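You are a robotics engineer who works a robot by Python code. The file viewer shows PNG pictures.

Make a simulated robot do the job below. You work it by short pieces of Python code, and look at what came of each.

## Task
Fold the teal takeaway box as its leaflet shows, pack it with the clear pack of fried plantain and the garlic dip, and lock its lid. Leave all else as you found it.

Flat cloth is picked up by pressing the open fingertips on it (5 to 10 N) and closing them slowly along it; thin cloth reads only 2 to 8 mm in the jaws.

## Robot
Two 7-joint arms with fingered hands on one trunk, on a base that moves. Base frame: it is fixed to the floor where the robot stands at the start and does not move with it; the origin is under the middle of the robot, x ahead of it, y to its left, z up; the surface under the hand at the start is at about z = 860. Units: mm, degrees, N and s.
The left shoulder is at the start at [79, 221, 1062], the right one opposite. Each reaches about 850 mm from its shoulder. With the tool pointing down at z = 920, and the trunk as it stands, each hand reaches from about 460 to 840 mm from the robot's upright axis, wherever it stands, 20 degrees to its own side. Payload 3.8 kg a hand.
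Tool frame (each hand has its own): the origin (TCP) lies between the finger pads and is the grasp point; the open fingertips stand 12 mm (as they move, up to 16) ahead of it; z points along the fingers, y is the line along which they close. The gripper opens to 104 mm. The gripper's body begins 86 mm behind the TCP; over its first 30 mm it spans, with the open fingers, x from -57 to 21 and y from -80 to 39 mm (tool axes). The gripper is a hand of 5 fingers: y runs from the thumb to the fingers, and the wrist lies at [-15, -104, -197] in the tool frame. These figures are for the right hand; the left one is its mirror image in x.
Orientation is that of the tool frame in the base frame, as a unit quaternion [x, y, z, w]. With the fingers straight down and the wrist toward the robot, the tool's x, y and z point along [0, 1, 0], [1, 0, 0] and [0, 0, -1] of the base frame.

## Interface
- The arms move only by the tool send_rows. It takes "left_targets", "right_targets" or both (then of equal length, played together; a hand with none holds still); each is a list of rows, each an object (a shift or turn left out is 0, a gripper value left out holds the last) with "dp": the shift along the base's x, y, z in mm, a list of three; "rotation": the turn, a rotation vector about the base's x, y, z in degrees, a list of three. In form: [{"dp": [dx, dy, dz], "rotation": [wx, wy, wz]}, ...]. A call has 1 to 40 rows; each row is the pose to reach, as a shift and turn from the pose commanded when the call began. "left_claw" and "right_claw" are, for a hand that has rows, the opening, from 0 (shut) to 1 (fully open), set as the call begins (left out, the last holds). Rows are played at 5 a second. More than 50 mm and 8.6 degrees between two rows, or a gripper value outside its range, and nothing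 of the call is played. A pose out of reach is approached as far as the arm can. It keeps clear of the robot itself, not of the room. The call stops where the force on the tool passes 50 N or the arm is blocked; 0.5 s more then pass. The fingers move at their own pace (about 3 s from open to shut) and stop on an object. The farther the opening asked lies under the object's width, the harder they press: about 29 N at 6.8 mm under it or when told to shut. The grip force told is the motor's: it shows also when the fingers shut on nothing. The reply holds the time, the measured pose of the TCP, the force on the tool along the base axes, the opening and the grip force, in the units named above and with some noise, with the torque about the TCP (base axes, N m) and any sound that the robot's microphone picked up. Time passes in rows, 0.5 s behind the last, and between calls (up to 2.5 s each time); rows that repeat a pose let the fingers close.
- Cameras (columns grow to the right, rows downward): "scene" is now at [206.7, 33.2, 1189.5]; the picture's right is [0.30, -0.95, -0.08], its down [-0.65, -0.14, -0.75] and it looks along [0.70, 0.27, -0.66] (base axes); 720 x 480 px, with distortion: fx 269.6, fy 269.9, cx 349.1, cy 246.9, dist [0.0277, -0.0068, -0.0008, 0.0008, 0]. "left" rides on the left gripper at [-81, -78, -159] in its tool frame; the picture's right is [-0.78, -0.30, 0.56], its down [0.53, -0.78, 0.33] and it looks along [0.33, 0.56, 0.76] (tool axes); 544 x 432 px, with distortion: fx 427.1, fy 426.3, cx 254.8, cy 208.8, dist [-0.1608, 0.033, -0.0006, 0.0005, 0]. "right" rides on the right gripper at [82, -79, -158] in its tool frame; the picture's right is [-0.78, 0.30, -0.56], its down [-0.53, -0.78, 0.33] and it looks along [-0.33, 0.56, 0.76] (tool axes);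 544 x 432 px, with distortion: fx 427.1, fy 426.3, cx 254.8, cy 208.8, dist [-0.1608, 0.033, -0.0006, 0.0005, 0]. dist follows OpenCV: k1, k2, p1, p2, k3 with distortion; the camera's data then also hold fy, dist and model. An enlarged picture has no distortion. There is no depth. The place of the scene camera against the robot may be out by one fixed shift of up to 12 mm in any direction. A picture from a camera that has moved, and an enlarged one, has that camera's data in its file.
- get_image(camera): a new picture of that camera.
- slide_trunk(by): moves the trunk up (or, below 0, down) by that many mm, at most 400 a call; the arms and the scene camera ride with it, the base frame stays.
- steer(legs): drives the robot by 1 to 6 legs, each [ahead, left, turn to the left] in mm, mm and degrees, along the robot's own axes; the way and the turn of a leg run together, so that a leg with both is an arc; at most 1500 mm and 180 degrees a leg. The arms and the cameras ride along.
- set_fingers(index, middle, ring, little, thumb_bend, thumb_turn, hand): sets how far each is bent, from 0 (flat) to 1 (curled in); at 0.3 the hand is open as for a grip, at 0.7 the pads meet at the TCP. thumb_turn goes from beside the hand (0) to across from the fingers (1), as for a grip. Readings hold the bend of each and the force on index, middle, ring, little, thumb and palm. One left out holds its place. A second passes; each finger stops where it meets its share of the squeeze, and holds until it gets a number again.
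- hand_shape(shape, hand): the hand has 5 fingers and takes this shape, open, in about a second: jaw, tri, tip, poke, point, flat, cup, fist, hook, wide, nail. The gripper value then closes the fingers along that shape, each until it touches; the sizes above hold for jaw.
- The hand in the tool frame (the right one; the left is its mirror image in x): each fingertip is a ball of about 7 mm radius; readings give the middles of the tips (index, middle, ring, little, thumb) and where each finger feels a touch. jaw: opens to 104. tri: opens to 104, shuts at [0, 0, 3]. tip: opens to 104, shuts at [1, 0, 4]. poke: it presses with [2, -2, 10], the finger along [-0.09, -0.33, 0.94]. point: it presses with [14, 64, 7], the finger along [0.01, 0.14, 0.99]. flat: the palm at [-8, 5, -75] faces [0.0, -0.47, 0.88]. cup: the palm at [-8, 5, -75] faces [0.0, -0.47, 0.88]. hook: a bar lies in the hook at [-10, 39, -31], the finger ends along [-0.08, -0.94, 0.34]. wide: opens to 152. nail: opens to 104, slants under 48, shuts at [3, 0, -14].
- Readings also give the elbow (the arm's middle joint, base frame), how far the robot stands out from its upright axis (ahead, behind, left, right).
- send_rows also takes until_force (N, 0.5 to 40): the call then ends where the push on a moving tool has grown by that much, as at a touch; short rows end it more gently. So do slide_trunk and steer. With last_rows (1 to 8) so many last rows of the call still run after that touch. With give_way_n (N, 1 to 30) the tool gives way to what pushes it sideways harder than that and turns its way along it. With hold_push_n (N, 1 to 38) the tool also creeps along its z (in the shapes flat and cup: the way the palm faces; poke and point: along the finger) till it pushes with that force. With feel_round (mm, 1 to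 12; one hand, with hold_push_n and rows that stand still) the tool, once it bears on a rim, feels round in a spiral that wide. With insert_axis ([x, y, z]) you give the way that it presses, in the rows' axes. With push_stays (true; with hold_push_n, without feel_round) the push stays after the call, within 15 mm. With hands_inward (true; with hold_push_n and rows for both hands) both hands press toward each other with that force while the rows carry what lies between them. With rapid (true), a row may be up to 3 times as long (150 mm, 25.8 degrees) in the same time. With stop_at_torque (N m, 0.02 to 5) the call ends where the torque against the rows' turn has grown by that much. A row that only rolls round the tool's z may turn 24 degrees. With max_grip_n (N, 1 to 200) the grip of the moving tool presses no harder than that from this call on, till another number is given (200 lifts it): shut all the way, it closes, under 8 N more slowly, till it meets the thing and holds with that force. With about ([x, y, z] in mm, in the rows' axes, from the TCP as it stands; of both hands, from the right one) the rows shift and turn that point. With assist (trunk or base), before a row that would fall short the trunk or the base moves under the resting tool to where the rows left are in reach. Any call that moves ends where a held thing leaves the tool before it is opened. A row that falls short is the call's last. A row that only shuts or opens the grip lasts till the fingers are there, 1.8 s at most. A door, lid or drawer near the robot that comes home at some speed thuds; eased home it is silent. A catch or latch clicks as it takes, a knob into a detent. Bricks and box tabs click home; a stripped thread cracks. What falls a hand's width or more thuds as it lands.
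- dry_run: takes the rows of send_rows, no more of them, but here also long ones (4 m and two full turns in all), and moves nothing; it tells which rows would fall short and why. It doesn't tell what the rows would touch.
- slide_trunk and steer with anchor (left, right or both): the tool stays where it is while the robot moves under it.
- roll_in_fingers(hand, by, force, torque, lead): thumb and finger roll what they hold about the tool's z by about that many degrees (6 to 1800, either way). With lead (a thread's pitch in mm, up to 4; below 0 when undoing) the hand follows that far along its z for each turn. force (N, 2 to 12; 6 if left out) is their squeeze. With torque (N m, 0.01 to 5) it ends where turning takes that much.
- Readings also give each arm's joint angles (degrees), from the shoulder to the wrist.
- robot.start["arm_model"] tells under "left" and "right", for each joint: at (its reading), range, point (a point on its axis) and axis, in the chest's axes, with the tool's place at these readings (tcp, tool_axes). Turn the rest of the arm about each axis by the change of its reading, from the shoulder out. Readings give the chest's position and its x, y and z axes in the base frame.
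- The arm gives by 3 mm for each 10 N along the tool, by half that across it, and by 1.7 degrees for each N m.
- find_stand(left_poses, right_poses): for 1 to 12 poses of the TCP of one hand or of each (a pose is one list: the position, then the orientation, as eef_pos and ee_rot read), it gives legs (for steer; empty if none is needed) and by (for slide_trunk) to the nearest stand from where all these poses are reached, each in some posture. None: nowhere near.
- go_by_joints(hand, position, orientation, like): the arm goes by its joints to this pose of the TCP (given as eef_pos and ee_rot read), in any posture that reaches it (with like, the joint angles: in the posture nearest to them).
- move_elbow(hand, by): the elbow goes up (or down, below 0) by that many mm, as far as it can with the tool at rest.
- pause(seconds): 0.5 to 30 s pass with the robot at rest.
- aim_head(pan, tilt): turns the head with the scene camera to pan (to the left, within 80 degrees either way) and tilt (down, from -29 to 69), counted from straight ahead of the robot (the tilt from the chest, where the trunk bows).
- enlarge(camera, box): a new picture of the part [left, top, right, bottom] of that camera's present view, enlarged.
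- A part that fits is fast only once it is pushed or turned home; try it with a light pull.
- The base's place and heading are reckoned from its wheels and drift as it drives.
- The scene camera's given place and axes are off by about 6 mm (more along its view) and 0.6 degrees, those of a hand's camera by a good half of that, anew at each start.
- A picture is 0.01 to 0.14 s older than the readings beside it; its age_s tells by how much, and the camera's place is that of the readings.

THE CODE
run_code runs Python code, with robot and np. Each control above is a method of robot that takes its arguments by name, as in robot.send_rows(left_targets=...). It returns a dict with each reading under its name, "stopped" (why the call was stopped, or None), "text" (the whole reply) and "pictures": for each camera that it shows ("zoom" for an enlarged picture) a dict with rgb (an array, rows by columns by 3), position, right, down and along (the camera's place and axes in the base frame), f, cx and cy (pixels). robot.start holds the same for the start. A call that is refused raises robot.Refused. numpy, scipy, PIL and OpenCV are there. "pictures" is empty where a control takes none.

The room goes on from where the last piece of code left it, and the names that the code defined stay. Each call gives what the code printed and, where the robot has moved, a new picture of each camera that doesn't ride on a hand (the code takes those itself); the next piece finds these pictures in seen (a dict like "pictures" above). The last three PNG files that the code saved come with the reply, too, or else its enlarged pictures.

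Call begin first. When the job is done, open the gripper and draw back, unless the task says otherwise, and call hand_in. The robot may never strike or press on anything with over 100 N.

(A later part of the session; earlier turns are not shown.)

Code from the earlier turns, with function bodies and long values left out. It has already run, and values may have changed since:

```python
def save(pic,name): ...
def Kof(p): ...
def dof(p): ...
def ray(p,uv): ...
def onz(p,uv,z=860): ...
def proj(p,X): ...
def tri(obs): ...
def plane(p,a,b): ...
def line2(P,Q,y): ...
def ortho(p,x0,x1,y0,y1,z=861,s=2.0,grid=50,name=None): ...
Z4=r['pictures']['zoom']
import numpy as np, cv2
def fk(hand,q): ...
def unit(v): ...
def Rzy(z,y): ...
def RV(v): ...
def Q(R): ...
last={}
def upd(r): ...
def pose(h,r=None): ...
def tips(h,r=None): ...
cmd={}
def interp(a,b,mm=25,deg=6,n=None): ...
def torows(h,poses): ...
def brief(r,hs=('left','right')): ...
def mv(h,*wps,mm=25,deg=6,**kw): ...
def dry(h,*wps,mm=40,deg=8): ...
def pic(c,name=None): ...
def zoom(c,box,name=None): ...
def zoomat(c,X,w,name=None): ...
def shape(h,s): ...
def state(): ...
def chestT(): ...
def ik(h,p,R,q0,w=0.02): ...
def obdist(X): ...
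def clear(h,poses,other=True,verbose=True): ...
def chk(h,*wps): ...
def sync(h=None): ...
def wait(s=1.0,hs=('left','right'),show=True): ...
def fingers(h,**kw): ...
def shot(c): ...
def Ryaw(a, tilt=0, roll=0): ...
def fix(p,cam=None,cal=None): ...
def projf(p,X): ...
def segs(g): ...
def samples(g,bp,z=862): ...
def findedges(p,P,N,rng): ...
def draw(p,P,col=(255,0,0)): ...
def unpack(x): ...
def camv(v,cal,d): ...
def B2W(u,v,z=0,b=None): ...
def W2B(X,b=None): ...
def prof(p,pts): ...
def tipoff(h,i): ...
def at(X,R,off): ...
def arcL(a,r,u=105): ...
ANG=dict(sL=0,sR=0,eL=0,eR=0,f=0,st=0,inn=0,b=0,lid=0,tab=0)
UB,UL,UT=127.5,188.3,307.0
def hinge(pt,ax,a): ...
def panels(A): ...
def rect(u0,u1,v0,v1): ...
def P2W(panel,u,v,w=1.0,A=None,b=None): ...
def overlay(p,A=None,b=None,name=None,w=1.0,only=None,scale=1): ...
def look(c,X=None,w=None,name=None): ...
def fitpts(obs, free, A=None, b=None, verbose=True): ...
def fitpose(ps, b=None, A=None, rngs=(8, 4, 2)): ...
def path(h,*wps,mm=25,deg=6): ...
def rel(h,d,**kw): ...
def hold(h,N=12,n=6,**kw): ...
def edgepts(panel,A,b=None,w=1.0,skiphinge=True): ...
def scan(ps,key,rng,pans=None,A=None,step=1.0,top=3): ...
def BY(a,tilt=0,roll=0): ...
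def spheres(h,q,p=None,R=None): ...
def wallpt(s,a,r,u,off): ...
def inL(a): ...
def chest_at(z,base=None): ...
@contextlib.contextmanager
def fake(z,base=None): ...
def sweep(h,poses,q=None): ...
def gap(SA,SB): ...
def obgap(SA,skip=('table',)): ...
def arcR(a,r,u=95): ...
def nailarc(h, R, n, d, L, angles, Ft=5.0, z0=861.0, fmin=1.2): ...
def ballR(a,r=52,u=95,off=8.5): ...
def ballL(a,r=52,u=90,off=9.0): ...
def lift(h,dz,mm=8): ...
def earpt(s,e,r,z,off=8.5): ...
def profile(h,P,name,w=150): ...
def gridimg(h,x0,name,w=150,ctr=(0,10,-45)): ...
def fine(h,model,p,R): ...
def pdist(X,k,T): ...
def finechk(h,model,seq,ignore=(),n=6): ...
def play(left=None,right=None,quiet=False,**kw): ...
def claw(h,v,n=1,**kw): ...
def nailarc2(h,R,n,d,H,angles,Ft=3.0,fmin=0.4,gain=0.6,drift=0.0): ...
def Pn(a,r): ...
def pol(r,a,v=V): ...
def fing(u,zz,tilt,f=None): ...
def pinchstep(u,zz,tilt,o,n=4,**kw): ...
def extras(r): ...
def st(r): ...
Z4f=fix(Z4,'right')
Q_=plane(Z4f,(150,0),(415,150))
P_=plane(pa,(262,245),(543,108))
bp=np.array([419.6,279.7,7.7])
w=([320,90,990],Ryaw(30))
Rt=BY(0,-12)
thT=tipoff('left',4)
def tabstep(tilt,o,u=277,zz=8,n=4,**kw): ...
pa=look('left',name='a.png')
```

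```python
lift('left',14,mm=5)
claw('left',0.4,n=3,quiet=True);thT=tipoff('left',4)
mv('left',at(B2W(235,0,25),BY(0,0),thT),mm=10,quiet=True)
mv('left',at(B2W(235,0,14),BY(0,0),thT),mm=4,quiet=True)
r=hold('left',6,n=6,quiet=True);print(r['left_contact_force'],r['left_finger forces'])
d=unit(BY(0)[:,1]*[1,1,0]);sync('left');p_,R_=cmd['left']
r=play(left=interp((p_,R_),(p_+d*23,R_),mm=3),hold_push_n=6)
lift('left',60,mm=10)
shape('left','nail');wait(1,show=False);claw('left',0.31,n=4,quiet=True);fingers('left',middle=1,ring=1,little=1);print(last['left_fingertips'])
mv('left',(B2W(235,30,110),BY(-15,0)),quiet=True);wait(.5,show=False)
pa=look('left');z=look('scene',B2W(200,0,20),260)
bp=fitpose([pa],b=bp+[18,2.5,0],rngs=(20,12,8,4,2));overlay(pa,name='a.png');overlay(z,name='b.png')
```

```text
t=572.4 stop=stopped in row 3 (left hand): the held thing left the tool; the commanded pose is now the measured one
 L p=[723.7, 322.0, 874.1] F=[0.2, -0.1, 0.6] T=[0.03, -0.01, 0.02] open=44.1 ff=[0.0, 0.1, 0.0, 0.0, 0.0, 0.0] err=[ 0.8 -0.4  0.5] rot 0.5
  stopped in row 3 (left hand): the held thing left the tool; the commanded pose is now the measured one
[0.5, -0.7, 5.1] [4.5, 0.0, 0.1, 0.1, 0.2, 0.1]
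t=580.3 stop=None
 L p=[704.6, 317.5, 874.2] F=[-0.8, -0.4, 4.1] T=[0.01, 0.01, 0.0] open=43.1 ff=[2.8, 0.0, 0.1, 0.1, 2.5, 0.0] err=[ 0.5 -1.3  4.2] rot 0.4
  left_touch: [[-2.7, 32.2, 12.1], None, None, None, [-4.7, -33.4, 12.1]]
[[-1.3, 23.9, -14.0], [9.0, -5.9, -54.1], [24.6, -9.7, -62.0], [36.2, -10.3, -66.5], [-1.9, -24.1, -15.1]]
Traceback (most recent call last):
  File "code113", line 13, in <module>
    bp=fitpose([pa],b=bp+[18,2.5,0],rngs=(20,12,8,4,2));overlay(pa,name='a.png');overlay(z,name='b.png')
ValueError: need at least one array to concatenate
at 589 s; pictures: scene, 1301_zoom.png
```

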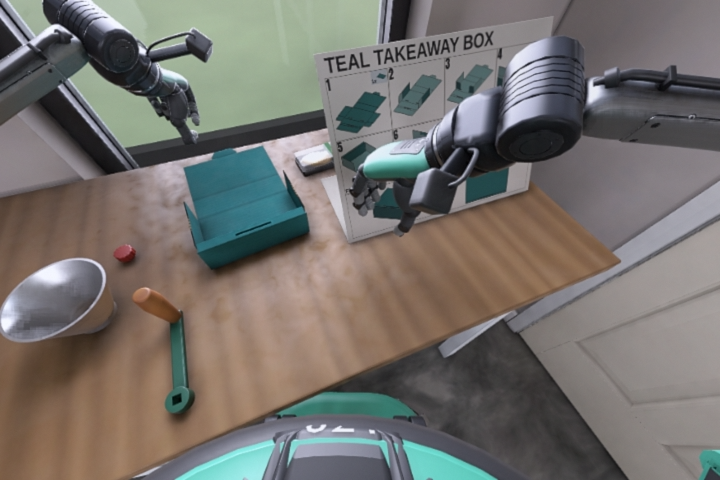

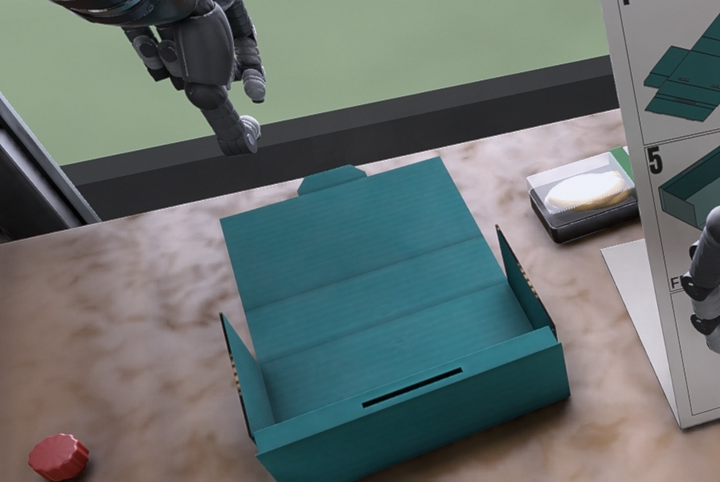

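```python
bp=fitpose([pa],b=bp+[-2,0,0],rngs=(12,8,4,2))
claw('right',0.1,n=4,quiet=True);fR=(tipoff('right',0)+tipoff('right',1))/2;print(last['right_fingertips'])
Rp=BY(0,20)
w=[at(B2W(-60,-60,110),BY(10,10),fR),at(B2W(-35,0,70),Rp,fR),at(B2W(-20,0,25),Rp,fR)]
chk('right',*w,at(B2W(12,0,25),Rp,fR))
mv('right',*w,mm=15,quiet=True)
r=mv('right',at(B2W(13,0,25),Rp,fR),mm=3,until_force=5)
mv('right',at(B2W(-25,0,28),Rp,fR),at(B2W(-45,-20,110),BY(10,10),fR),mm=12,quiet=True)
pa=look('left');z=look('scene',B2W(200,0,20),260)
bp=fitpose([pa],b=bp+[20,2.7,0],rngs=(20,12,8,4,2));overlay(pa,name='a.png');overlay(z,name='b.png')
```

```text
pose [415.57 278.59   7.89] n 39 med 0.05
[[6.9, 12.1, 3.3], [-11.1, 10.8, 4.2], [-26.7, 12.3, 1.0], [-41.1, 15.6, -12.4], [0.1, -10.2, 3.2]]
right ik err 0.0 q [  77.   11. -102.  111.    9.  -73.   89.] table:28(thumb@7) crank:60(cam@8)
  dry: every row is in reach
t=598.3 stop=None
 R p=[417.0, 280.4, 881.9] F=[-0.7, -0.5, 0.2] T=[0.02, 0.01, 0.0] open=8.3 ff=[0.0, 0.1, 0.0, 0.0, 0.0, 0.1] err=[ 0.8 -0.4 -2.7] rot 0.8
pose [452.18 283.28   8.97] n 46 med 0.24
at 601 s; pictures: scene, a.png, b.png
```

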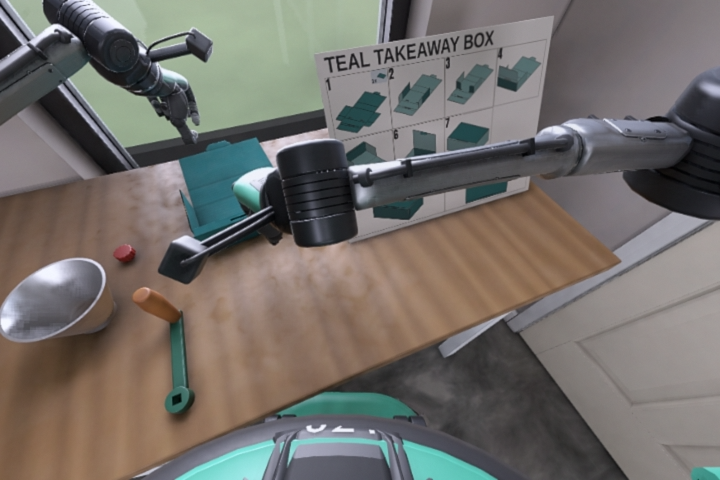

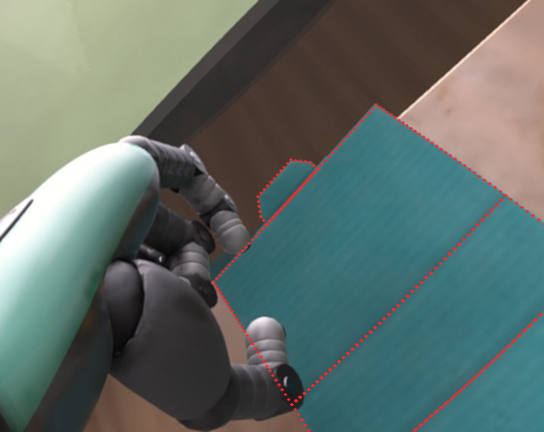

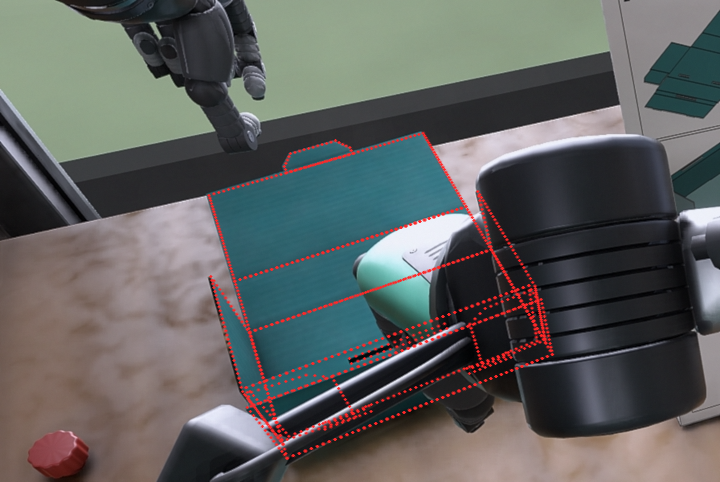

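```python
mv('right',([330,110,990],Ryaw(30)),quiet=True)
r=upd(robot.steer(legs=[[28,10,0]],anchor='both'));sync();print(r['stopped']);state()
wait(.5,show=False);pa=look('left');bp=fitpose([pa],rngs=(12,8,4,2))
print('edge',[W2B(onz(pa,uv,860)) for uv in [(400,117),(520,10)]])
thN=tipoff('left',4);ixN=tipoff('left',0);print(thN,ixN)
Rt=BY(0,-22)
w=[at(B2W(305,0,70),Rt,thN),at(B2W(305,0,16),Rt,thN),at(B2W(277,0,15),Rt,thN)]
chk('left',*w,at(B2W(277,0,10),BY(0,22),thN))
for p_,R_ in w: print(W2B(p_+R_@ixN))
```

```text
None
chest [10.5, 269.4, 1193.8] pitch 5.6 base [9.2, 267.3, -20.0] travel [-266.0, 190.0]
left fingers q [63.2, 57.4, -53.8, 102.8, 45.9, -77.8, 51.9] elbow [351.9, 628.2, 1112.0]
right jaw q [94.8, 57.4, -90.7, 138.7, 67.3, -58.4, 37.7] elbow [62.4, -230.4, 1186.7]
pose [454.02 282.64   9.06] n 45 med 0.20
edge [array([284.23, -99.2 ,   0.  ]), array([ 269.09, -214.3 ,    0.  ])]
[ -1.9 -24.1 -15.1] [ -1.3  23.9 -14. ]
left ik err 81.3 q [ 80.  -0. -78.   2.  28. -51.  61.] table:16(thumb@11)
  dry: left hand would fall short: row 4, 5, 6 (row 4: the arm is stretched; short by 10.0 mm and 2.0 degrees; another posture of the arm reaches the last pose; with assist the robot looks for a place from which the rows are in reach)
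[349.09   0.6   51.  ]
[349.09   0.6   -3.  ]
[321.09   0.6   -4.  ]
at 604 s; pictures: scene
```

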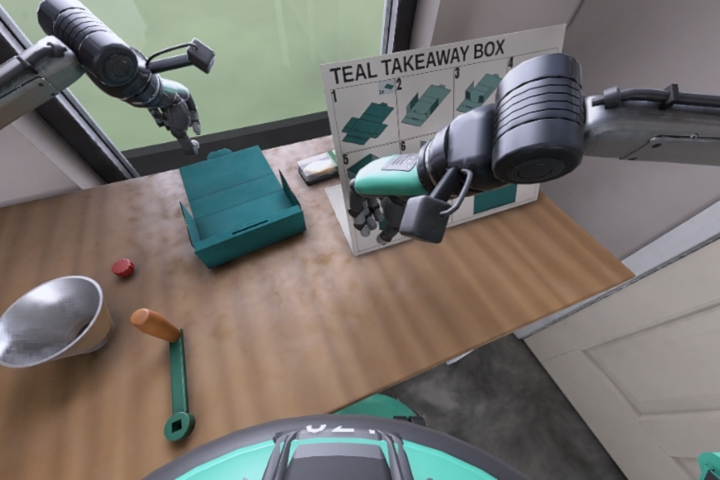

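```python
for hd in (0,-15,-25):
    Rt=RV([0,0,0])@BY(hd,-26)
    ps=[at(B2W(320,v,zz),Rt,ixN) for v,zz in [(45,50),(45,-10),(5,-10)]]
    print(hd,W2B(ps[-1][0]+Rt@thN));chk('left',*ps)
```

```text
0 [277.34   4.4   12.03]
left ik err 5.6 q [ 81.  14. -57.  11.  54. -70.  26.] table:22(thumb@5)
  dry: left hand would fall short: row 7 (row 7: the arm is stretched; short by 20.0 mm and 0.0 degrees; the last pose is in reach with the trunk moved by -150.0 mm; with assist the robot looks for a place from which the rows are in reach)
-15 [278.64  15.46  12.03]
left ik err 7.0 q [ 81.  15. -57.  11.  57. -69.   9.] table:22(thumb@4)
  dry: left hand would fall short: row 7 (row 7: the arm is stretched; short by 27.0 mm and 0.0 degrees; the last pose is in reach with the trunk moved by -150.0 mm; with assist the robot looks for a place from which the rows are in reach)
-25 [281.08  22.49  12.03]
left ik err 8.8 q [ 81.  15. -57.  11.  59. -68.  -2.] table:22(thumb@4)
  dry: left hand would fall short: row 7 (row 7: the arm is stretched; short by 38.0 mm and 0.0 degrees; the last pose is in reach with the trunk moved by -150.0 mm; with assist the robot looks for a place from which the rows are in reach)
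at 604 s; pictures: scene
```

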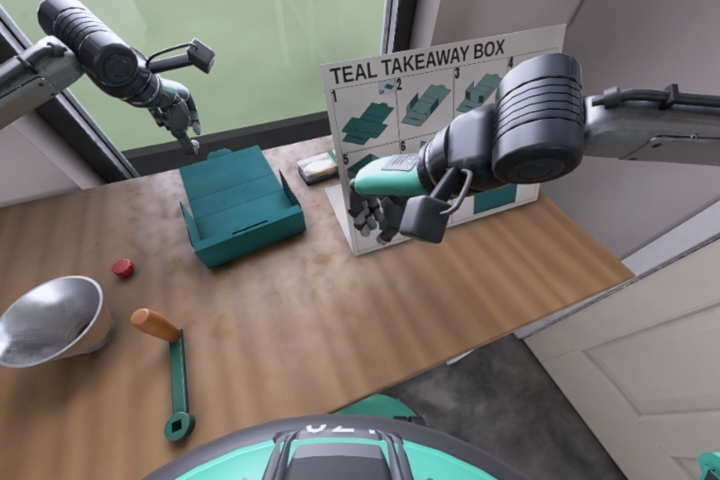

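```python
r=upd(robot.slide_trunk(by=-85,anchor='both'));sync();print(r['stopped'],extras(r));state()
wait(.5,show=False);pa=look('left');bp=fitpose([pa],rngs=(12,8,4,2))
for hd,rl in ((0,0),(0,10),(0,-10)):
    Rt=BY(hd,-26,rl)
    ps=[at(B2W(320,v,zz),Rt,ixN) for v,zz in [(45,50),(45,-10),(5,-10)]]
    print(hd,rl,Rt[:,2],W2B(ps[-1][0]+Rt@thN));chk('left',*ps)
```

```text
None []
chest [35.7, 260.3, 1107.3] pitch 11.3 base [9.0, 267.2, -20.0] travel [-181.0, 275.0]
left fingers q [74.8, 59.2, -46.6, 108.6, 52.9, -90.2, 49.8] elbow [382.6, 623.1, 1041.7]
right jaw q [108.5, 57.3, -77.6, 141.2, 84.9, -68.2, 38.3] elbow [89.8, -240.7, 1130.1]
pose [452.15 282.69   8.88] n 46 med 0.26
0 0 [-0.43 -0.07 -0.9 ] [277.34   4.4   12.03]
left ik err 0.0 q [ 84.  30. -54.  47.  53. -90.  38.] table:22(thumb@5) crank:54(upper@6) bowl:23(elbow@5)
  dry: every row is in reach
0 10 [-0.45  0.1  -0.89] [277.29   4.22  11.92]
left ik err 0.0 q [ 88.  25. -58.  39.  49. -92.  32.] table:21(thumb@5) crank:57(upper@6) bowl:33(elbow@0)
  dry: every row is in reach
0 -10 [-0.4  -0.24 -0.89] [277.38   4.6   12.11]
left ik err 0.0 q [ 79.  35. -49.  53.  58. -86.  43.] table:20(knuck@5) crank:54(upper@6) bowl:13(elbow@5)
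  dry: every row is in reach
at 607 s; pictures: scene
```

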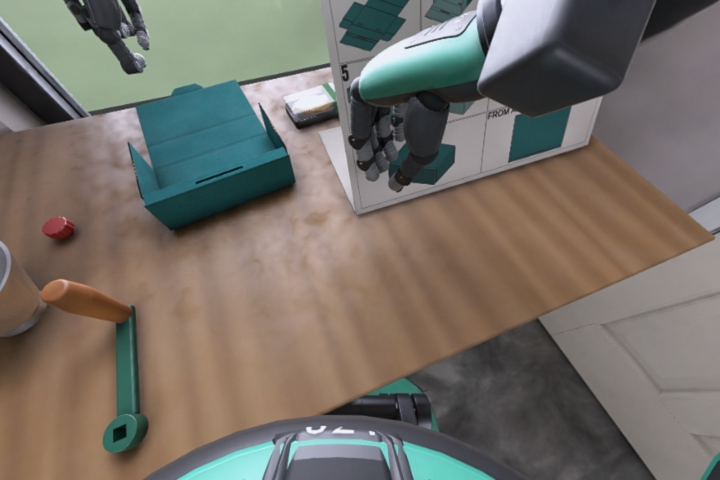

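```python
r=upd(robot.move_elbow(hand='left',by=90));sync('left');print(r['stopped'],extras(r));state()
Rt=BY(0,-26)
ps=[at(B2W(320,v,zz),Rt,ixN) for v,zz in [(45,50),(45,-10),(5,-10)]]
chk('left',*ps,at(B2W(277,5,11),BY(0,0),thN),at(B2W(277,5,11),BY(0,24),[0,-13,-15]))
mv('left',ps[0],mm=15);state()
```

```text
None []
chest [34.8, 257.8, 1109.1] pitch 11.1 base [9.0, 267.3, -20.0] travel [-181.0, 275.0]
left fingers q [112.5, 65.8, -92.5, 108.4, 65.7, -75.5, 58.5] elbow [370.7, 642.3, 1128.4]
right jaw q [108.1, 57.4, -78.0, 141.3, 84.4, -67.9, 38.3] elbow [88.2, -238.3, 1128.8]
left ik err 0.0 q [  98.   54. -102.   98.   22.  -69.   95.] table:12(thumb@12)
  dry: every row is in reach
t=610.6 stop=None
 L p=[733.3, 372.4, 908.5] F=[0.4, 0.1, -0.4] T=[-0.04, -0.05, -0.01] open=32.8 ff=[0.0, 0.0, 0.0, 0.0, 0.0, 0.0] err=[-0.6 -1.2  0.6] rot 0.5
chest [36.4, 258.6, 1109.6] pitch 11.2 base [9.1, 267.2, -20.0] travel [-181.0, 275.0]
left fingers q [105.7, 41.6, -93.1, 53.4, 85.8, -83.9, 40.5] elbow [430.0, 535.2, 1118.3]
right jaw q [108.2, 57.4, -77.9, 141.3, 84.5, -68.0, 38.3] elbow [85.2, -239.4, 1130.6]
at 611 s; pictures: scene
```

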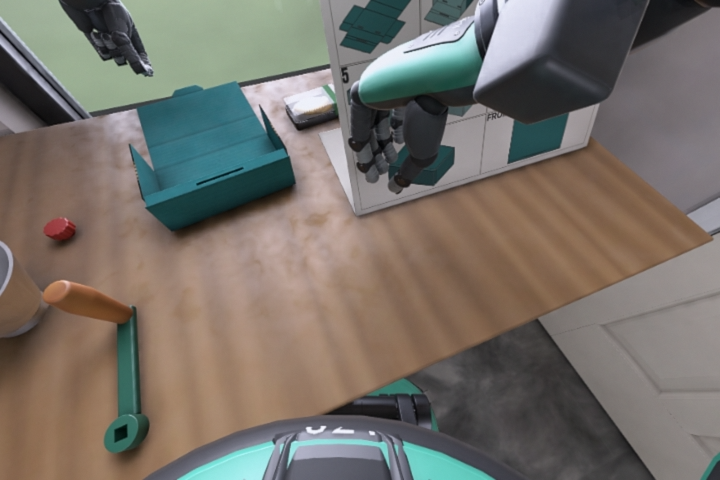

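```python
wait(.5,show=False);pa=look('left')
for uv in []: pass
overlay(pa,name='a.png')
r=mv('left',at(B2W(320,45,0),Rt,ixN),mm=8,until_force=3,quiet=True)
r=mv('left',at(B2W(320,45,-14),Rt,ixN),mm=1,until_force=2);print(W2B(tips('left')))
pa=look('left');overlay(pa,name='b.png');z=look('scene',B2W(300,10,10),90,'c.png')
```

```text
t=616.9 stop=stopped in row 14 (left hand): the force on the tool changed by as much as was asked; the commanded pose now lies on the row's line, as far along as the tool got
 L p=[734.0, 373.6, 847.4] F=[-0.1, 0.1, 1.0] T=[-0.03, 0.03, 0.0] open=33.2 ff=[0.0, 0.0, 0.1, 0.0, 1.3, 0.0] err=[ 0.3  0.2 -0.5] rot 0.5
  left_touch: [None, None, None, None, [1.8, -18.5, -7.9]]
  stopped in row 14 (left hand): the force on the tool changed by as much as was asked; the commanded pose now lies on the row's line, as far along as the tool got
[[320.11  44.8  -10.56]
 [311.34  54.38  41.38]
 [311.28  70.55  47.43]
 [312.81  82.13  51.77]
 [277.5   44.44  11.56]]
at 617 s; pictures: scene, a.png, b.png, c.png
```

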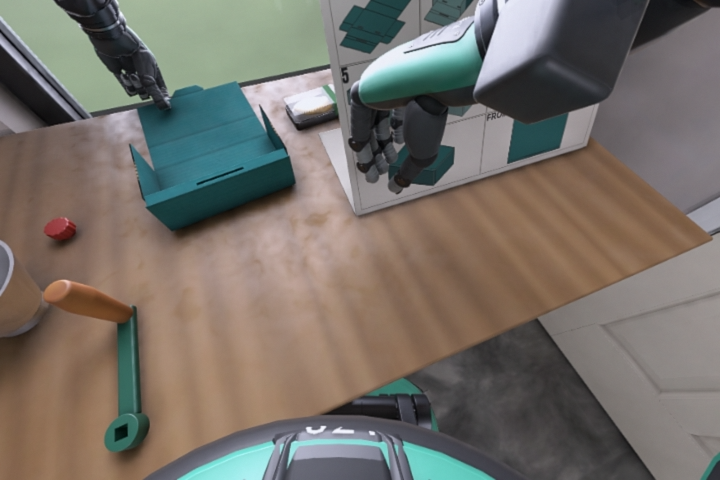

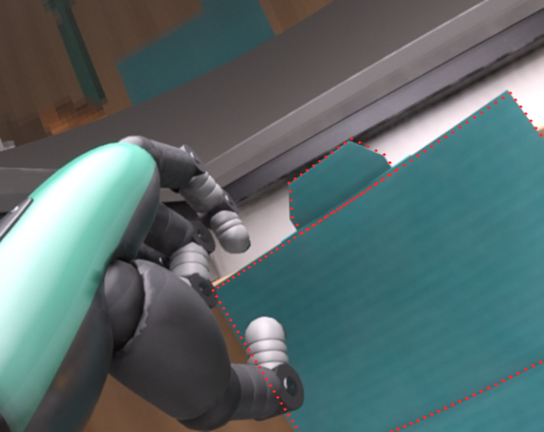

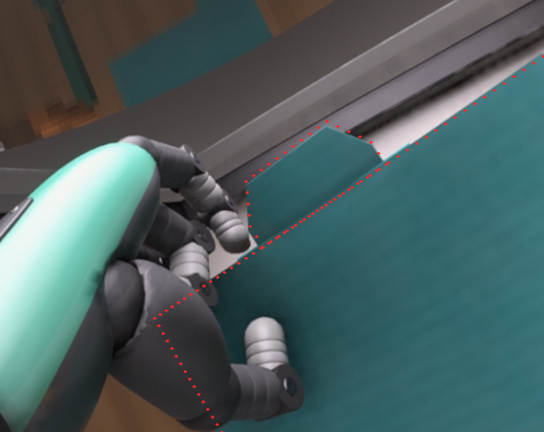

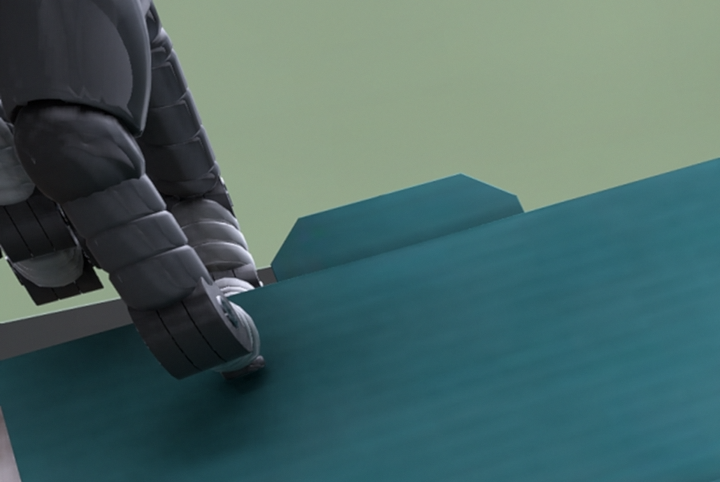

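```python
bp=bp+np.array([-0.8,0,0])
mv('left',at(B2W(320,45,-8.8),Rt,ixN),at(B2W(320,2,-8.8),Rt,ixN),mm=4,until_force=3)
def tstep(tilt,o=None,u=277,zz=9.5,n=5,**kw):
    t=thN if o is None else np.array([-2,-(o/2+8),-15.0]);sync('left')
    ps=interp(cmd['left'],at(B2W(u,2,zz),BY(0,tilt),t),n=n)
    if o is not None: kw['left_claw']=o/104
    r=play(left=ps,quiet=True,**kw)
    T=W2B(tips('left'));print(tilt,o,r['left_opening'],'idx',T[0],'th',T[4],'F',r['left_contact_force'],r['left_finger forces'],extras(r),r['stopped'])
    return r
tstep(-26,n=2);tstep(-17);tstep(-8);tstep(0)
pa=look('left',name='a.png');z=look('scene',B2W(300,10,10),90,'c.png')
```

```text
t=619.6 stop=None
 L p=[739.8, 331.3, 848.0] F=[-0.7, 1.5, 0.0] T=[-0.04, -0.03, 0.01] open=33.2 ff=[0.0, 0.1, 0.1, 0.0, 0.0, 0.0] err=[ 0.1  0.2 -1.1] rot 0.5
-26 None 33.0 idx [319.94   0.9  -11.36] th [277.62   0.74  12.29] F [0.8, -0.5, 4.1] [0.1, 0.5, 0.0, 0.0, 3.5, 0.0] [] None
t=621.2 stop=stopped in row 3 (left hand): the held thing left the tool; the commanded pose is now the measured one
 L p=[740.7, 332.2, 847.8] F=[0.9, 0.5, 1.1] T=[-0.02, 0.02, 0.0] open=33.0 ff=[0.1, 0.1, 0.0, 0.1, 1.5, 0.0] err=[0.4 0.8 1.1] rot 0.0
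  left_touch: [None, None, None, None, [1.8, -17.9, -8.2]]
  stopped in row 3 (left hand): the held thing left the tool; the commanded pose is now the measured one
-17 None 33.0 idx [321.03   2.77  -9.04] th [277.8    2.72  12.89] F [0.9, 0.5, 1.1] [0.1, 0.1, 0.0, 0.1, 1.5, 0.0] ['stopped in row 3 (left hand): the held thing left the tool; the commanded pose is now the measured one'] stopped in row 3 (left hand): the held thing left the tool; the commanded pose is now the measured one
-8 None 33.5 idx [324.19   0.22   0.1 ] th [276.32   0.85   9.36] F [-0.1, 0.1, 1.3] [2.6, 0.0, 0.0, 0.0, 4.0, 0.0] [] None
0 None 33.5 idx [324.8    2.25   7.83] th [276.22   1.71  10.97] F [0.9, 0.0, 0.4] [2.2, 0.0, 0.0, 0.1, 3.8, 0.0] [] None
at 624 s; pictures: scene, a.png, c.png
```

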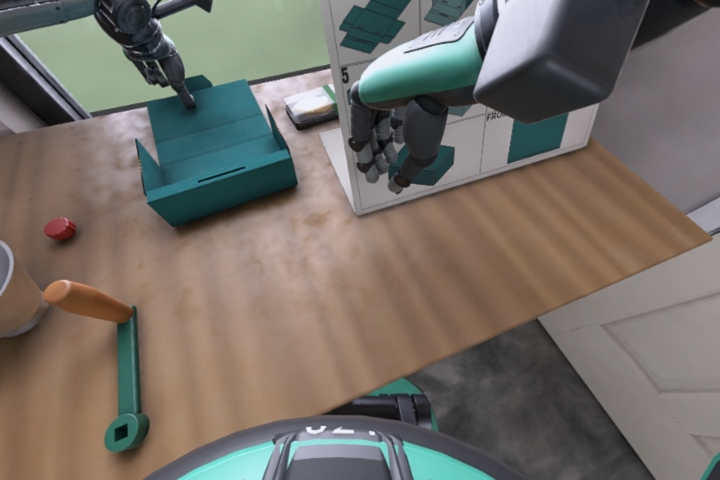

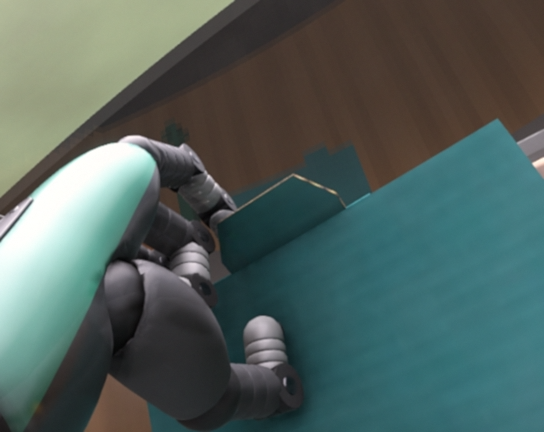

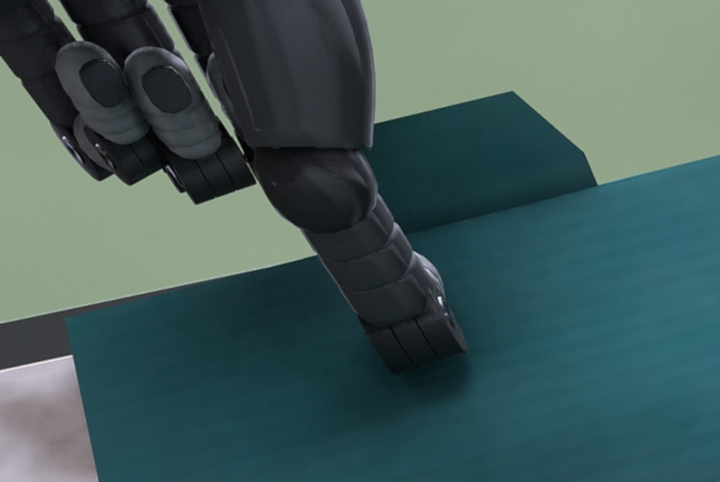

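```python
A,b_=fitpts([(pa,(498,119),'lid',(UT,-95.7,2)),(pa,(346,207),'tab',(UT,-29.5,2)),(pa,(294,176),'tab',(333.5,-20.5,2)),(pa,(337,196),'tab',(UT+10,-29.5,2)),(pa,(230,273),'tab',(UT,29.5,2)),(pa,(543,194),'lid',(270,-95.7,2))][:5],['tab','pose'],A={**ANG,'tab':45})
z=look('scene',B2W(150,0,10),260)
ANG['tab']=A['tab'];b2=fitpose([pa,z],b=b_,rngs=(8,4,2));bp=b2;ANG['tab']=scan([pa],'tab',(25,70));overlay(pa,name='a.png');overlay(z,name='b.png');print(W2B(tips('left')))
```

```text
{'tab': 66.0} [456.33 285.61   4.96] res [-0.6  0.9  1.2  2.2 -1.7  1.4 -2.3 -2.6  4.9 -1.5]
pose [455.11 282.64   5.88] n 50 med 0.54
tab [(62.0, 9), (53.0, 9), (39.0, 1)]
[[320.5   19.67   7.83]
 [288.94  27.85  51.54]
 [285.32  43.88  56.85]
 [284.14  55.44  61.34]
 [272.02  16.6   10.97]]
at 624 s; pictures: a.png, b.png
```

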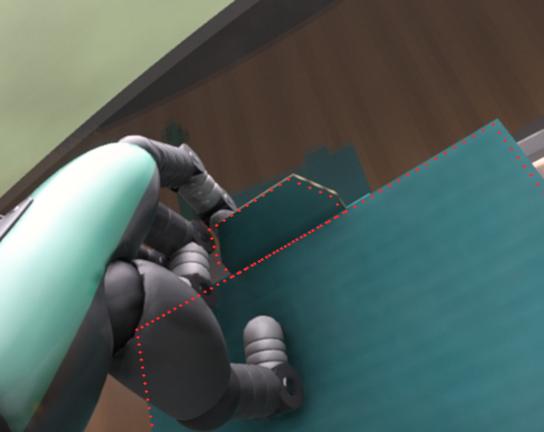

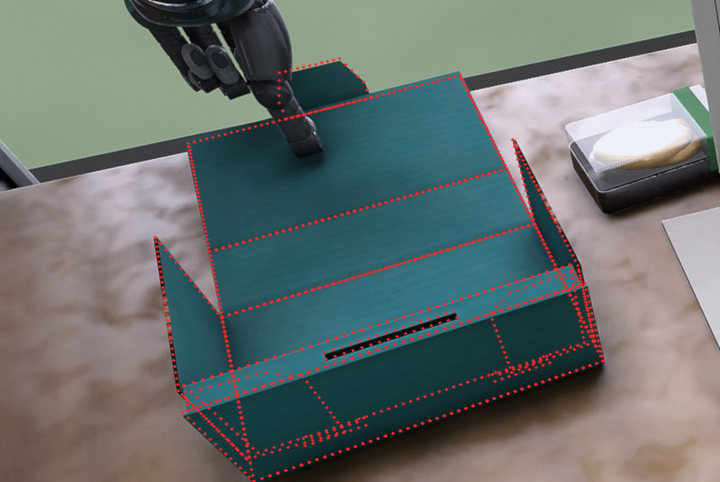

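```python
def tstep(tilt,o=None,u=272,v=16.6,n=4,**kw):
    t=thN if o is None else np.array([-2,-(o/2+8),-15.0]);sync('left');zz=9.3+max(0,26*np.sin(np.radians(tilt-10)))
    ps=interp(cmd['left'],at(B2W(u,v,zz),BY(3,tilt),t),n=n)
    if o is not None: kw['left_claw']=o/104
    r=play(left=ps,quiet=True,**kw)
    T=W2B(tips('left'));print(tilt,o,r['left_opening'],'idx',T[0],'th',T[4],'F',r['left_contact_force'],r['left_finger forces'],r['stopped'])
    return r
tstep(6);tstep(10,28);tstep(13,23)
pa=look('left',name='a.png');z=look('scene',B2W(300,10,10),90,'c.png')
```

```text
6 None 33.8 idx [322.04  18.96  12.  ] th [272.99  17.85   9.93] F [0.0, -0.1, 0.8] [1.4, 0.1, 0.0, 0.1, 2.4, 0.0] None
10 28 21.0 idx [311.97  16.84  15.81] th [277.35  15.43  11.88] F [0.5, 0.8, 1.0] [1.2, 0.0, 0.1, 0.0, 1.2, 0.1] None
13 23 23.0 idx [310.88  19.83  19.05] th [273.13  16.84  10.1 ] F [-0.1, 0.9, 0.6] [0.7, 0.0, 0.0, 0.0, 1.1, 0.1] None
at 628 s; pictures: scene, a.png, c.png
```

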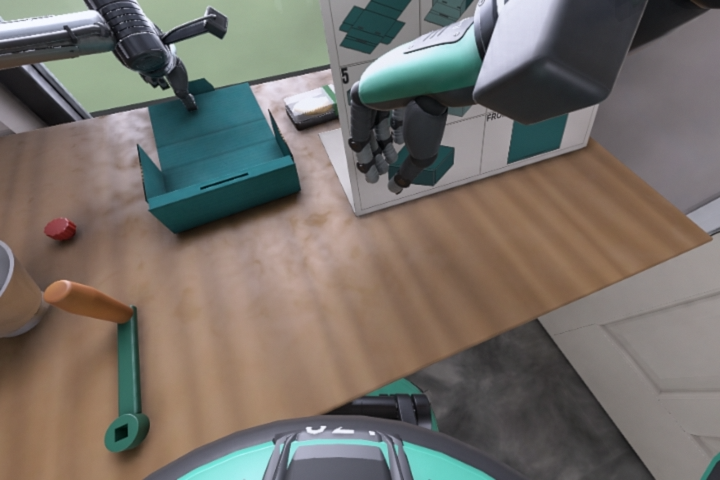

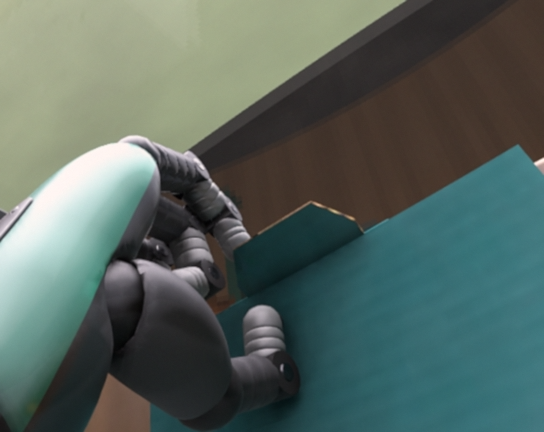

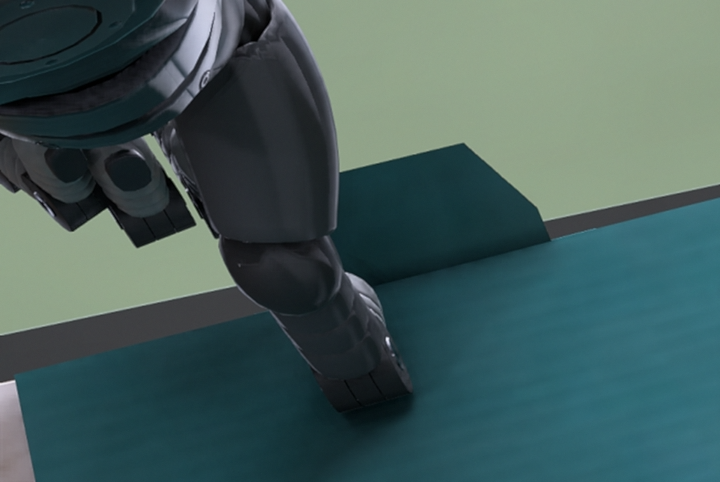

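```python
state()
import inspect
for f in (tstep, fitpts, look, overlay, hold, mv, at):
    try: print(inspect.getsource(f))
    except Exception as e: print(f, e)
pl=look('left'); ps=look('scene')
save(pl,'l.png'); save(ps,'s.png')
print(bp, ANG)
```

```text
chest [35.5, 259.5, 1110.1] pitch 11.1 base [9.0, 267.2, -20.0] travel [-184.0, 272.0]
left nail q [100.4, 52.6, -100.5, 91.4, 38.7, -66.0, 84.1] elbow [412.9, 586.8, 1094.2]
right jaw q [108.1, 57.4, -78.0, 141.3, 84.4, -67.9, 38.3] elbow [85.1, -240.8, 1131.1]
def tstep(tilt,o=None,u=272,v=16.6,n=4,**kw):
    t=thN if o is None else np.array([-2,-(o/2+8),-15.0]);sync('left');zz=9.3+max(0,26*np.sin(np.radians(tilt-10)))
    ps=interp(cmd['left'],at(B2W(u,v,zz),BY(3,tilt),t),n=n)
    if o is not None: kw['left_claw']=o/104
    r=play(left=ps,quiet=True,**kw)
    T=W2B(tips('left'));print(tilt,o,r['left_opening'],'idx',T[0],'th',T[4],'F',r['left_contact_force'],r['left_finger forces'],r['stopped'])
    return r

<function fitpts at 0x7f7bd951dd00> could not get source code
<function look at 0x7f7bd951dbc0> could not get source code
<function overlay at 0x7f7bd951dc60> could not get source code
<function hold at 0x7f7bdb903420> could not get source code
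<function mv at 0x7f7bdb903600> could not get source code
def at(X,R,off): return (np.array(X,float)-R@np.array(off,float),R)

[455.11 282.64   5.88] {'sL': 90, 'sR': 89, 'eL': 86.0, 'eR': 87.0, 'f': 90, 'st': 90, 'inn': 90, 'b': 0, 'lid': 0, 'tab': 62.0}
at 628 s; pictures: l.png, s.png
```

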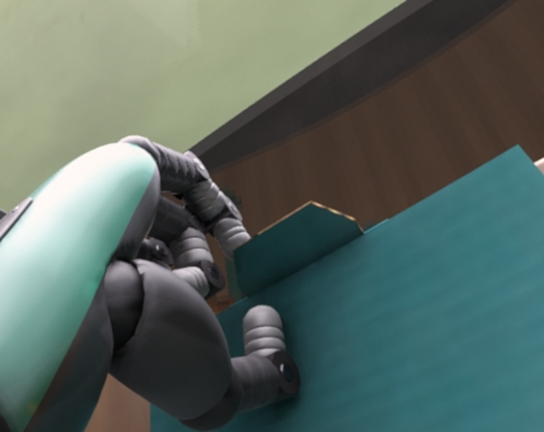

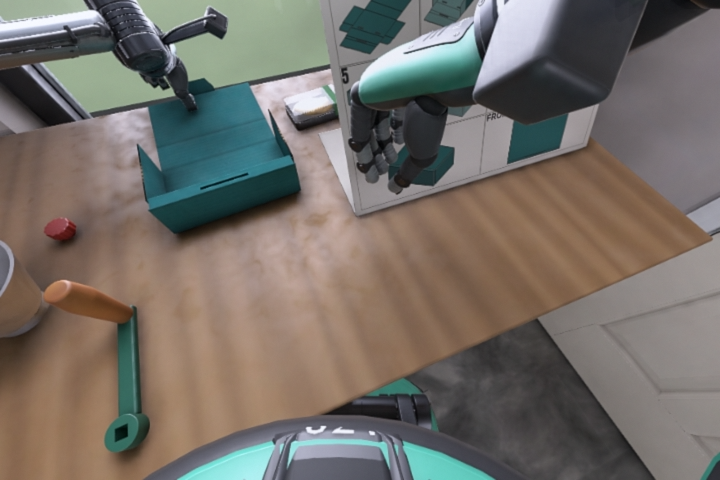

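```python
import glob
obs=[(pl,(519,145),'lid',(307,-95.7,1)),(pl,(312,202),'tab',(333.5,-20.5,1)),(pl,(236,252),'tab',(333.5,20.5,1)),(pl,(363,233),'tab',(317,-29.5,1)),
(ps,(248,83),'lid',(307,-95.7,1)),(ps,(148,107),'lid',(307,95.7,1))]
A,b=fitpts(obs,['tab','pose'],b=(445,281,6))
obs2=[o for i,o in enumerate(obs) if i!=3]+[(pl,(363,233),'tab',(307,-29.5,1))]
A2,b2=fitpts(obs2,['tab','pose'],b=(445,281,6))
overlay(pl,A2,b2,'l.png',scale=2)
z=look('scene',B2W(150,0,0),240); overlay(z,A2,b2,'s.png')
print(W2B(tips('left')), last['left_contact_force'], last['left_finger forces'])
```

```text
{'tab': 47.2} [439.04 255.62   9.74] res [ 2.   3.3  2.3  1.   0.7  3.7 -6.3 -8.4  1.4  0.1  3.6  4.1]
{'tab': 76.2} [444.47 276.7    5.9 ] res [ 0.2 -0.4 -0.4 -0.3 -6.  -0.2  1.3 -0.5  2.6 -0.4  3.7  0. ]
[[310.88  19.83  19.05]
 [280.79  28.67  45.69]
 [275.16  44.39  54.24]
 [272.37  55.76  59.39]
 [273.13  16.84  10.1 ]] [-0.1, 0.9, 0.6] [0.7, 0.0, 0.0, 0.0, 1.1, 0.1]
at 628 s; pictures: l.png, s.png
```

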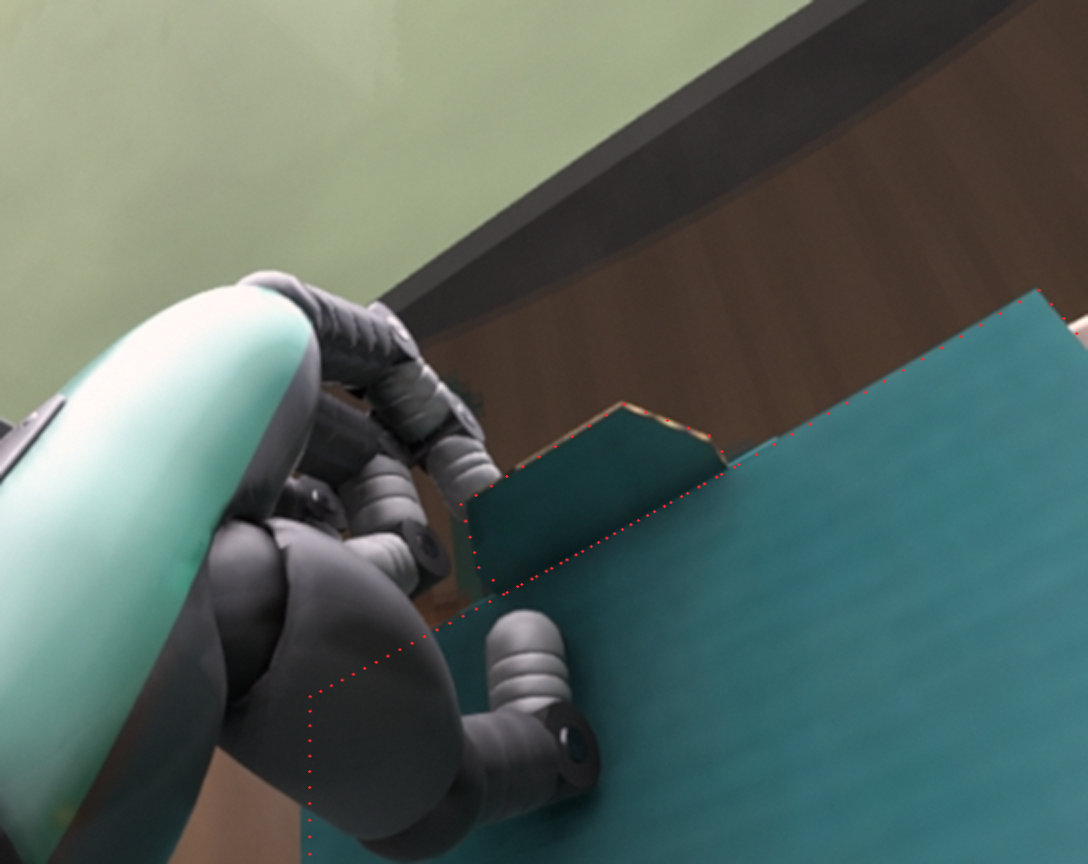

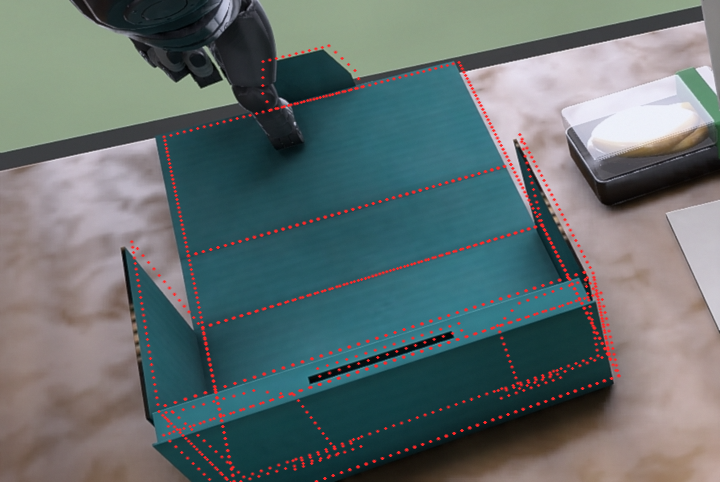

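```python
bp=np.array([444.5,277.2,5.9]); ANG['tab']=76
print(W2B(tips('left'))); print(thN, last['left_opening'])
def tstep2(tilt,o,u,v,dz,n=4,claw=True,**kw):
    t=np.array([-2,-(o/2+8),-15.0]);sync('left');zz=9.3+max(0,26*np.sin(np.radians(tilt-10)))-dz
    ps=interp(cmd['left'],at(B2W(u,v,zz),BY(3,tilt),t),n=n)
    if claw: kw['left_claw']=o/104
    r=play(left=ps,quiet=True,**kw)
    T=W2B(tips('left'));print(tilt,o,r['left_opening'],'idx',T[0],'th',T[4],'F',r['left_contact_force'],r['left_finger forces'],r['stopped'])
    return r
print('thumb off',tipoff('left',4),'idx off',tipoff('left',0))
sync('left'); print(W2B(cmd['left'][0]+cmd['left'][1]@np.array([-2,-(23/2+8),-15.0])))
r=rel('left',[0,0,-2.5]); print(W2B(tips('left'))[[0,4]],r['left_contact_force'],r['left_finger forces'])
```

```text
[[322.    24.04  19.05]
 [291.91  32.89  45.69]
 [286.29  48.62  54.24]
 [283.5   59.99  59.39]
 [284.25  21.06  10.1 ]]
[ -1.9 -24.1 -15.1] 23.0
thumb off [ -2.6 -19.8 -14. ] idx off [ -1.6  19.1 -14.4]
[283.01  20.72  11.4 ]
t=628.3 stop=None
 L p=[747.0, 332.4, 860.6] F=[1.2, 0.7, 3.4] T=[-0.04, 0.2, 0.01] open=23.0 ff=[0.5, 0.1, 0.0, 0.0, 3.4, 0.0] err=[1.3 0.1 1.9] rot 0.3
  left_touch: [[-2.3, 14.2, -17.5], None, None, None, [-0.3, -43.5, -12.0]]
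[[322.1   23.03  18.85]
 [285.05  19.68  11.39]] [1.2, 0.7, 3.4] [0.5, 0.1, 0.0, 0.0, 3.4, 0.0]
at 628 s; pictures: scene
```

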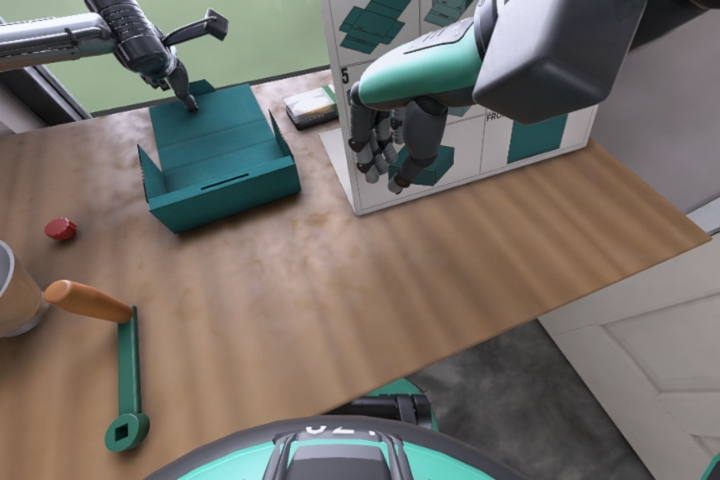

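```python
r=rel('left',[0,0,-3]); print(W2B(tips('left'))[[0,4]],r['left_contact_force'],r['left_finger forces'])
sync('left'); print(W2B(cmd['left'][0]+cmd['left'][1]@np.array([-2,-(23/2+8),-15.0])))
r=tstep2(15,17,282,20,5.0)
print(r['left_touch'])
pl=look('left'); overlay(pl,name='l.png',scale=2)
```

```text
t=629.0 stop=None
 L p=[744.6, 331.1, 859.8] F=[1.2, 0.2, 8.0] T=[-0.08, 0.36, 0.0] open=23.0 ff=[0.8, 0.1, 0.0, 0.0, 8.5, 0.0] err=[-1.1 -1.3  4.5] rot 0.5
  left_touch: [[-1.7, 13.9, -16.7], None, None, None, [0.1, -41.6, -11.6]]
[[319.67  21.82  16.4 ]
 [281.8   19.39  10.58]] [1.2, 0.2, 8.0] [0.8, 0.1, 0.0, 0.0, 8.5, 0.0]
[283.03  20.9    5.63]
15 17 11.9 idx [309.22  19.51  16.84] th [286.29  18.84  12.04] F [0.5, 0.9, 3.9] [1.2, 0.0, 0.0, 0.0, 2.8, 0.0] None
[[-3.1, 5.8, -15.6], None, None, None, [0.5, -35.1, -12.4]]
at 630 s; pictures: scene, l.png
```

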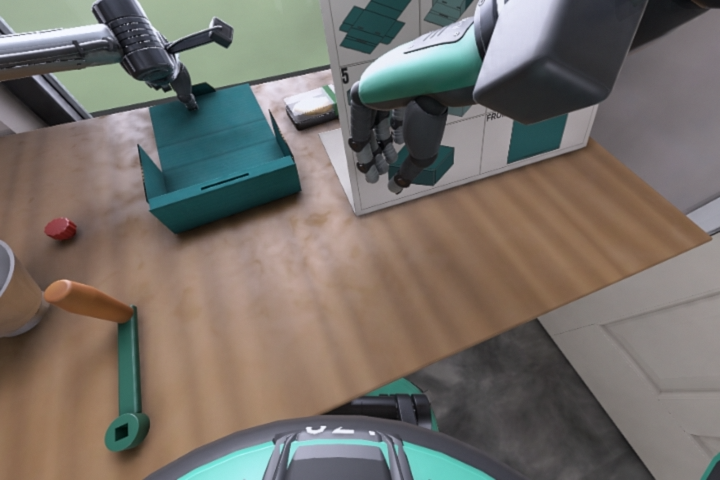

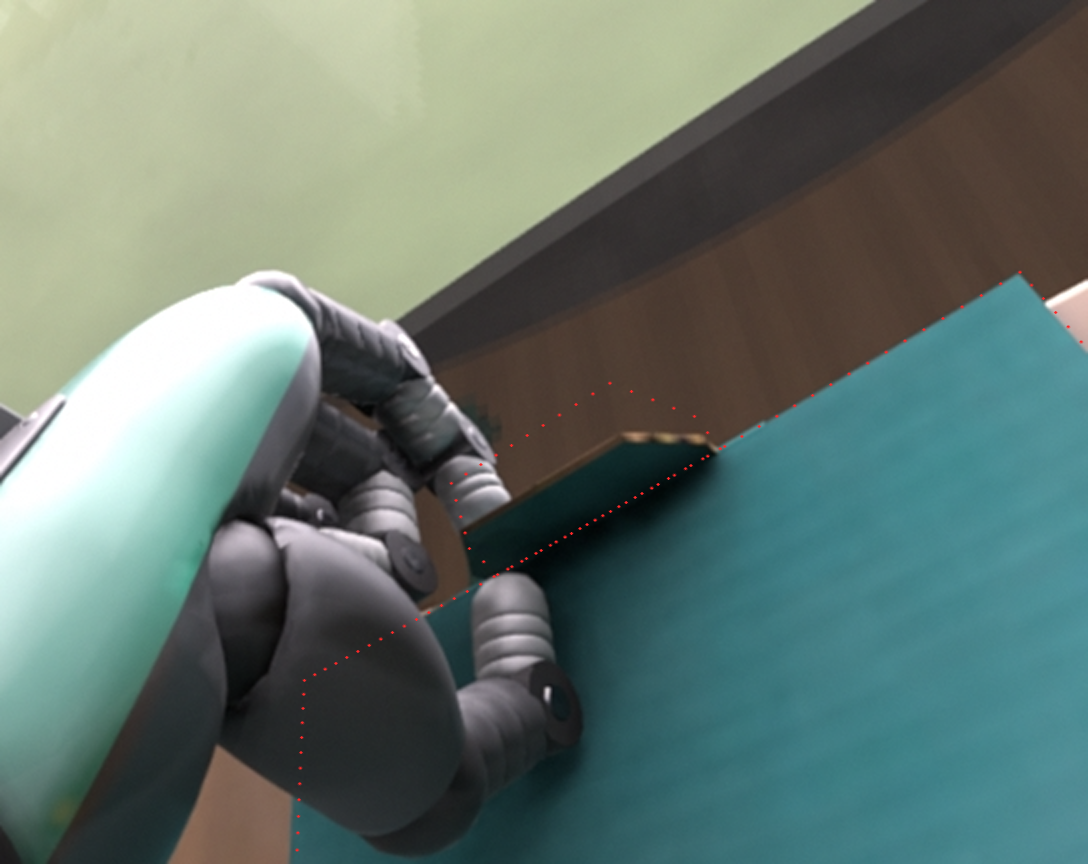

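```python
obs=[(pl,(509.5,136.5),'lid',(307,-95.7,2)),(pl,(311.5,217),'tab',(333.5,-20.5,1)),(pl,(233,264),'tab',(333.5,20.5,1)),(pl,(359,225.5),'tab',(307,-29.5,1))]
A,b=fitpts(obs,['tab']);A,b=fitpts(obs,['tab','pose'])
print('thumb off',tipoff('left',4),'idx off',tipoff('left',0))
sync('left'); p,R=cmd['left']
p2=p+(B2W(-2.5,0,0)-B2W(0,0,0))+[0,0,-1.5]
r=play(left=interp(cmd['left'],(p2,R),n=4),left_claw=8/104,quiet=True)
T=W2B(tips('left'));print(r['left_opening'],'idx',T[0],'th',T[4],'F',r['left_contact_force'],r['left_finger forces'],r['stopped'],r['left_touch'])
pl=look('left'); overlay(pl,{**ANG,'tab':128},name='l.png',scale=2)
```

```text
{'tab': 105.7} [444.5 277.2   5.9] res [-0.6 -2.6  0.3 -1.1 -5.4  2.4  0.7 -1.6]
{'tab': 106.7} [444.54 282.93   4.8 ] res [ 1.5 -0.9  0.7 -0.4 -5.2  1.5  1.  -1.8]
thumb off [ -2.8 -11.4 -16.7] idx off [ -3.3  12.  -15.5]
4.3 idx [305.83  18.46  12.2 ] th [287.9   19.24  11.71] F [1.5, 0.7, 2.8] [1.0, 0.0, 0.0, 0.1, 2.7, 0.0] None [[-3.5, 3.0, -15.0], None, None, None, [-1.0, -30.5, -12.6]]
at 632 s; pictures: scene, l.png
```

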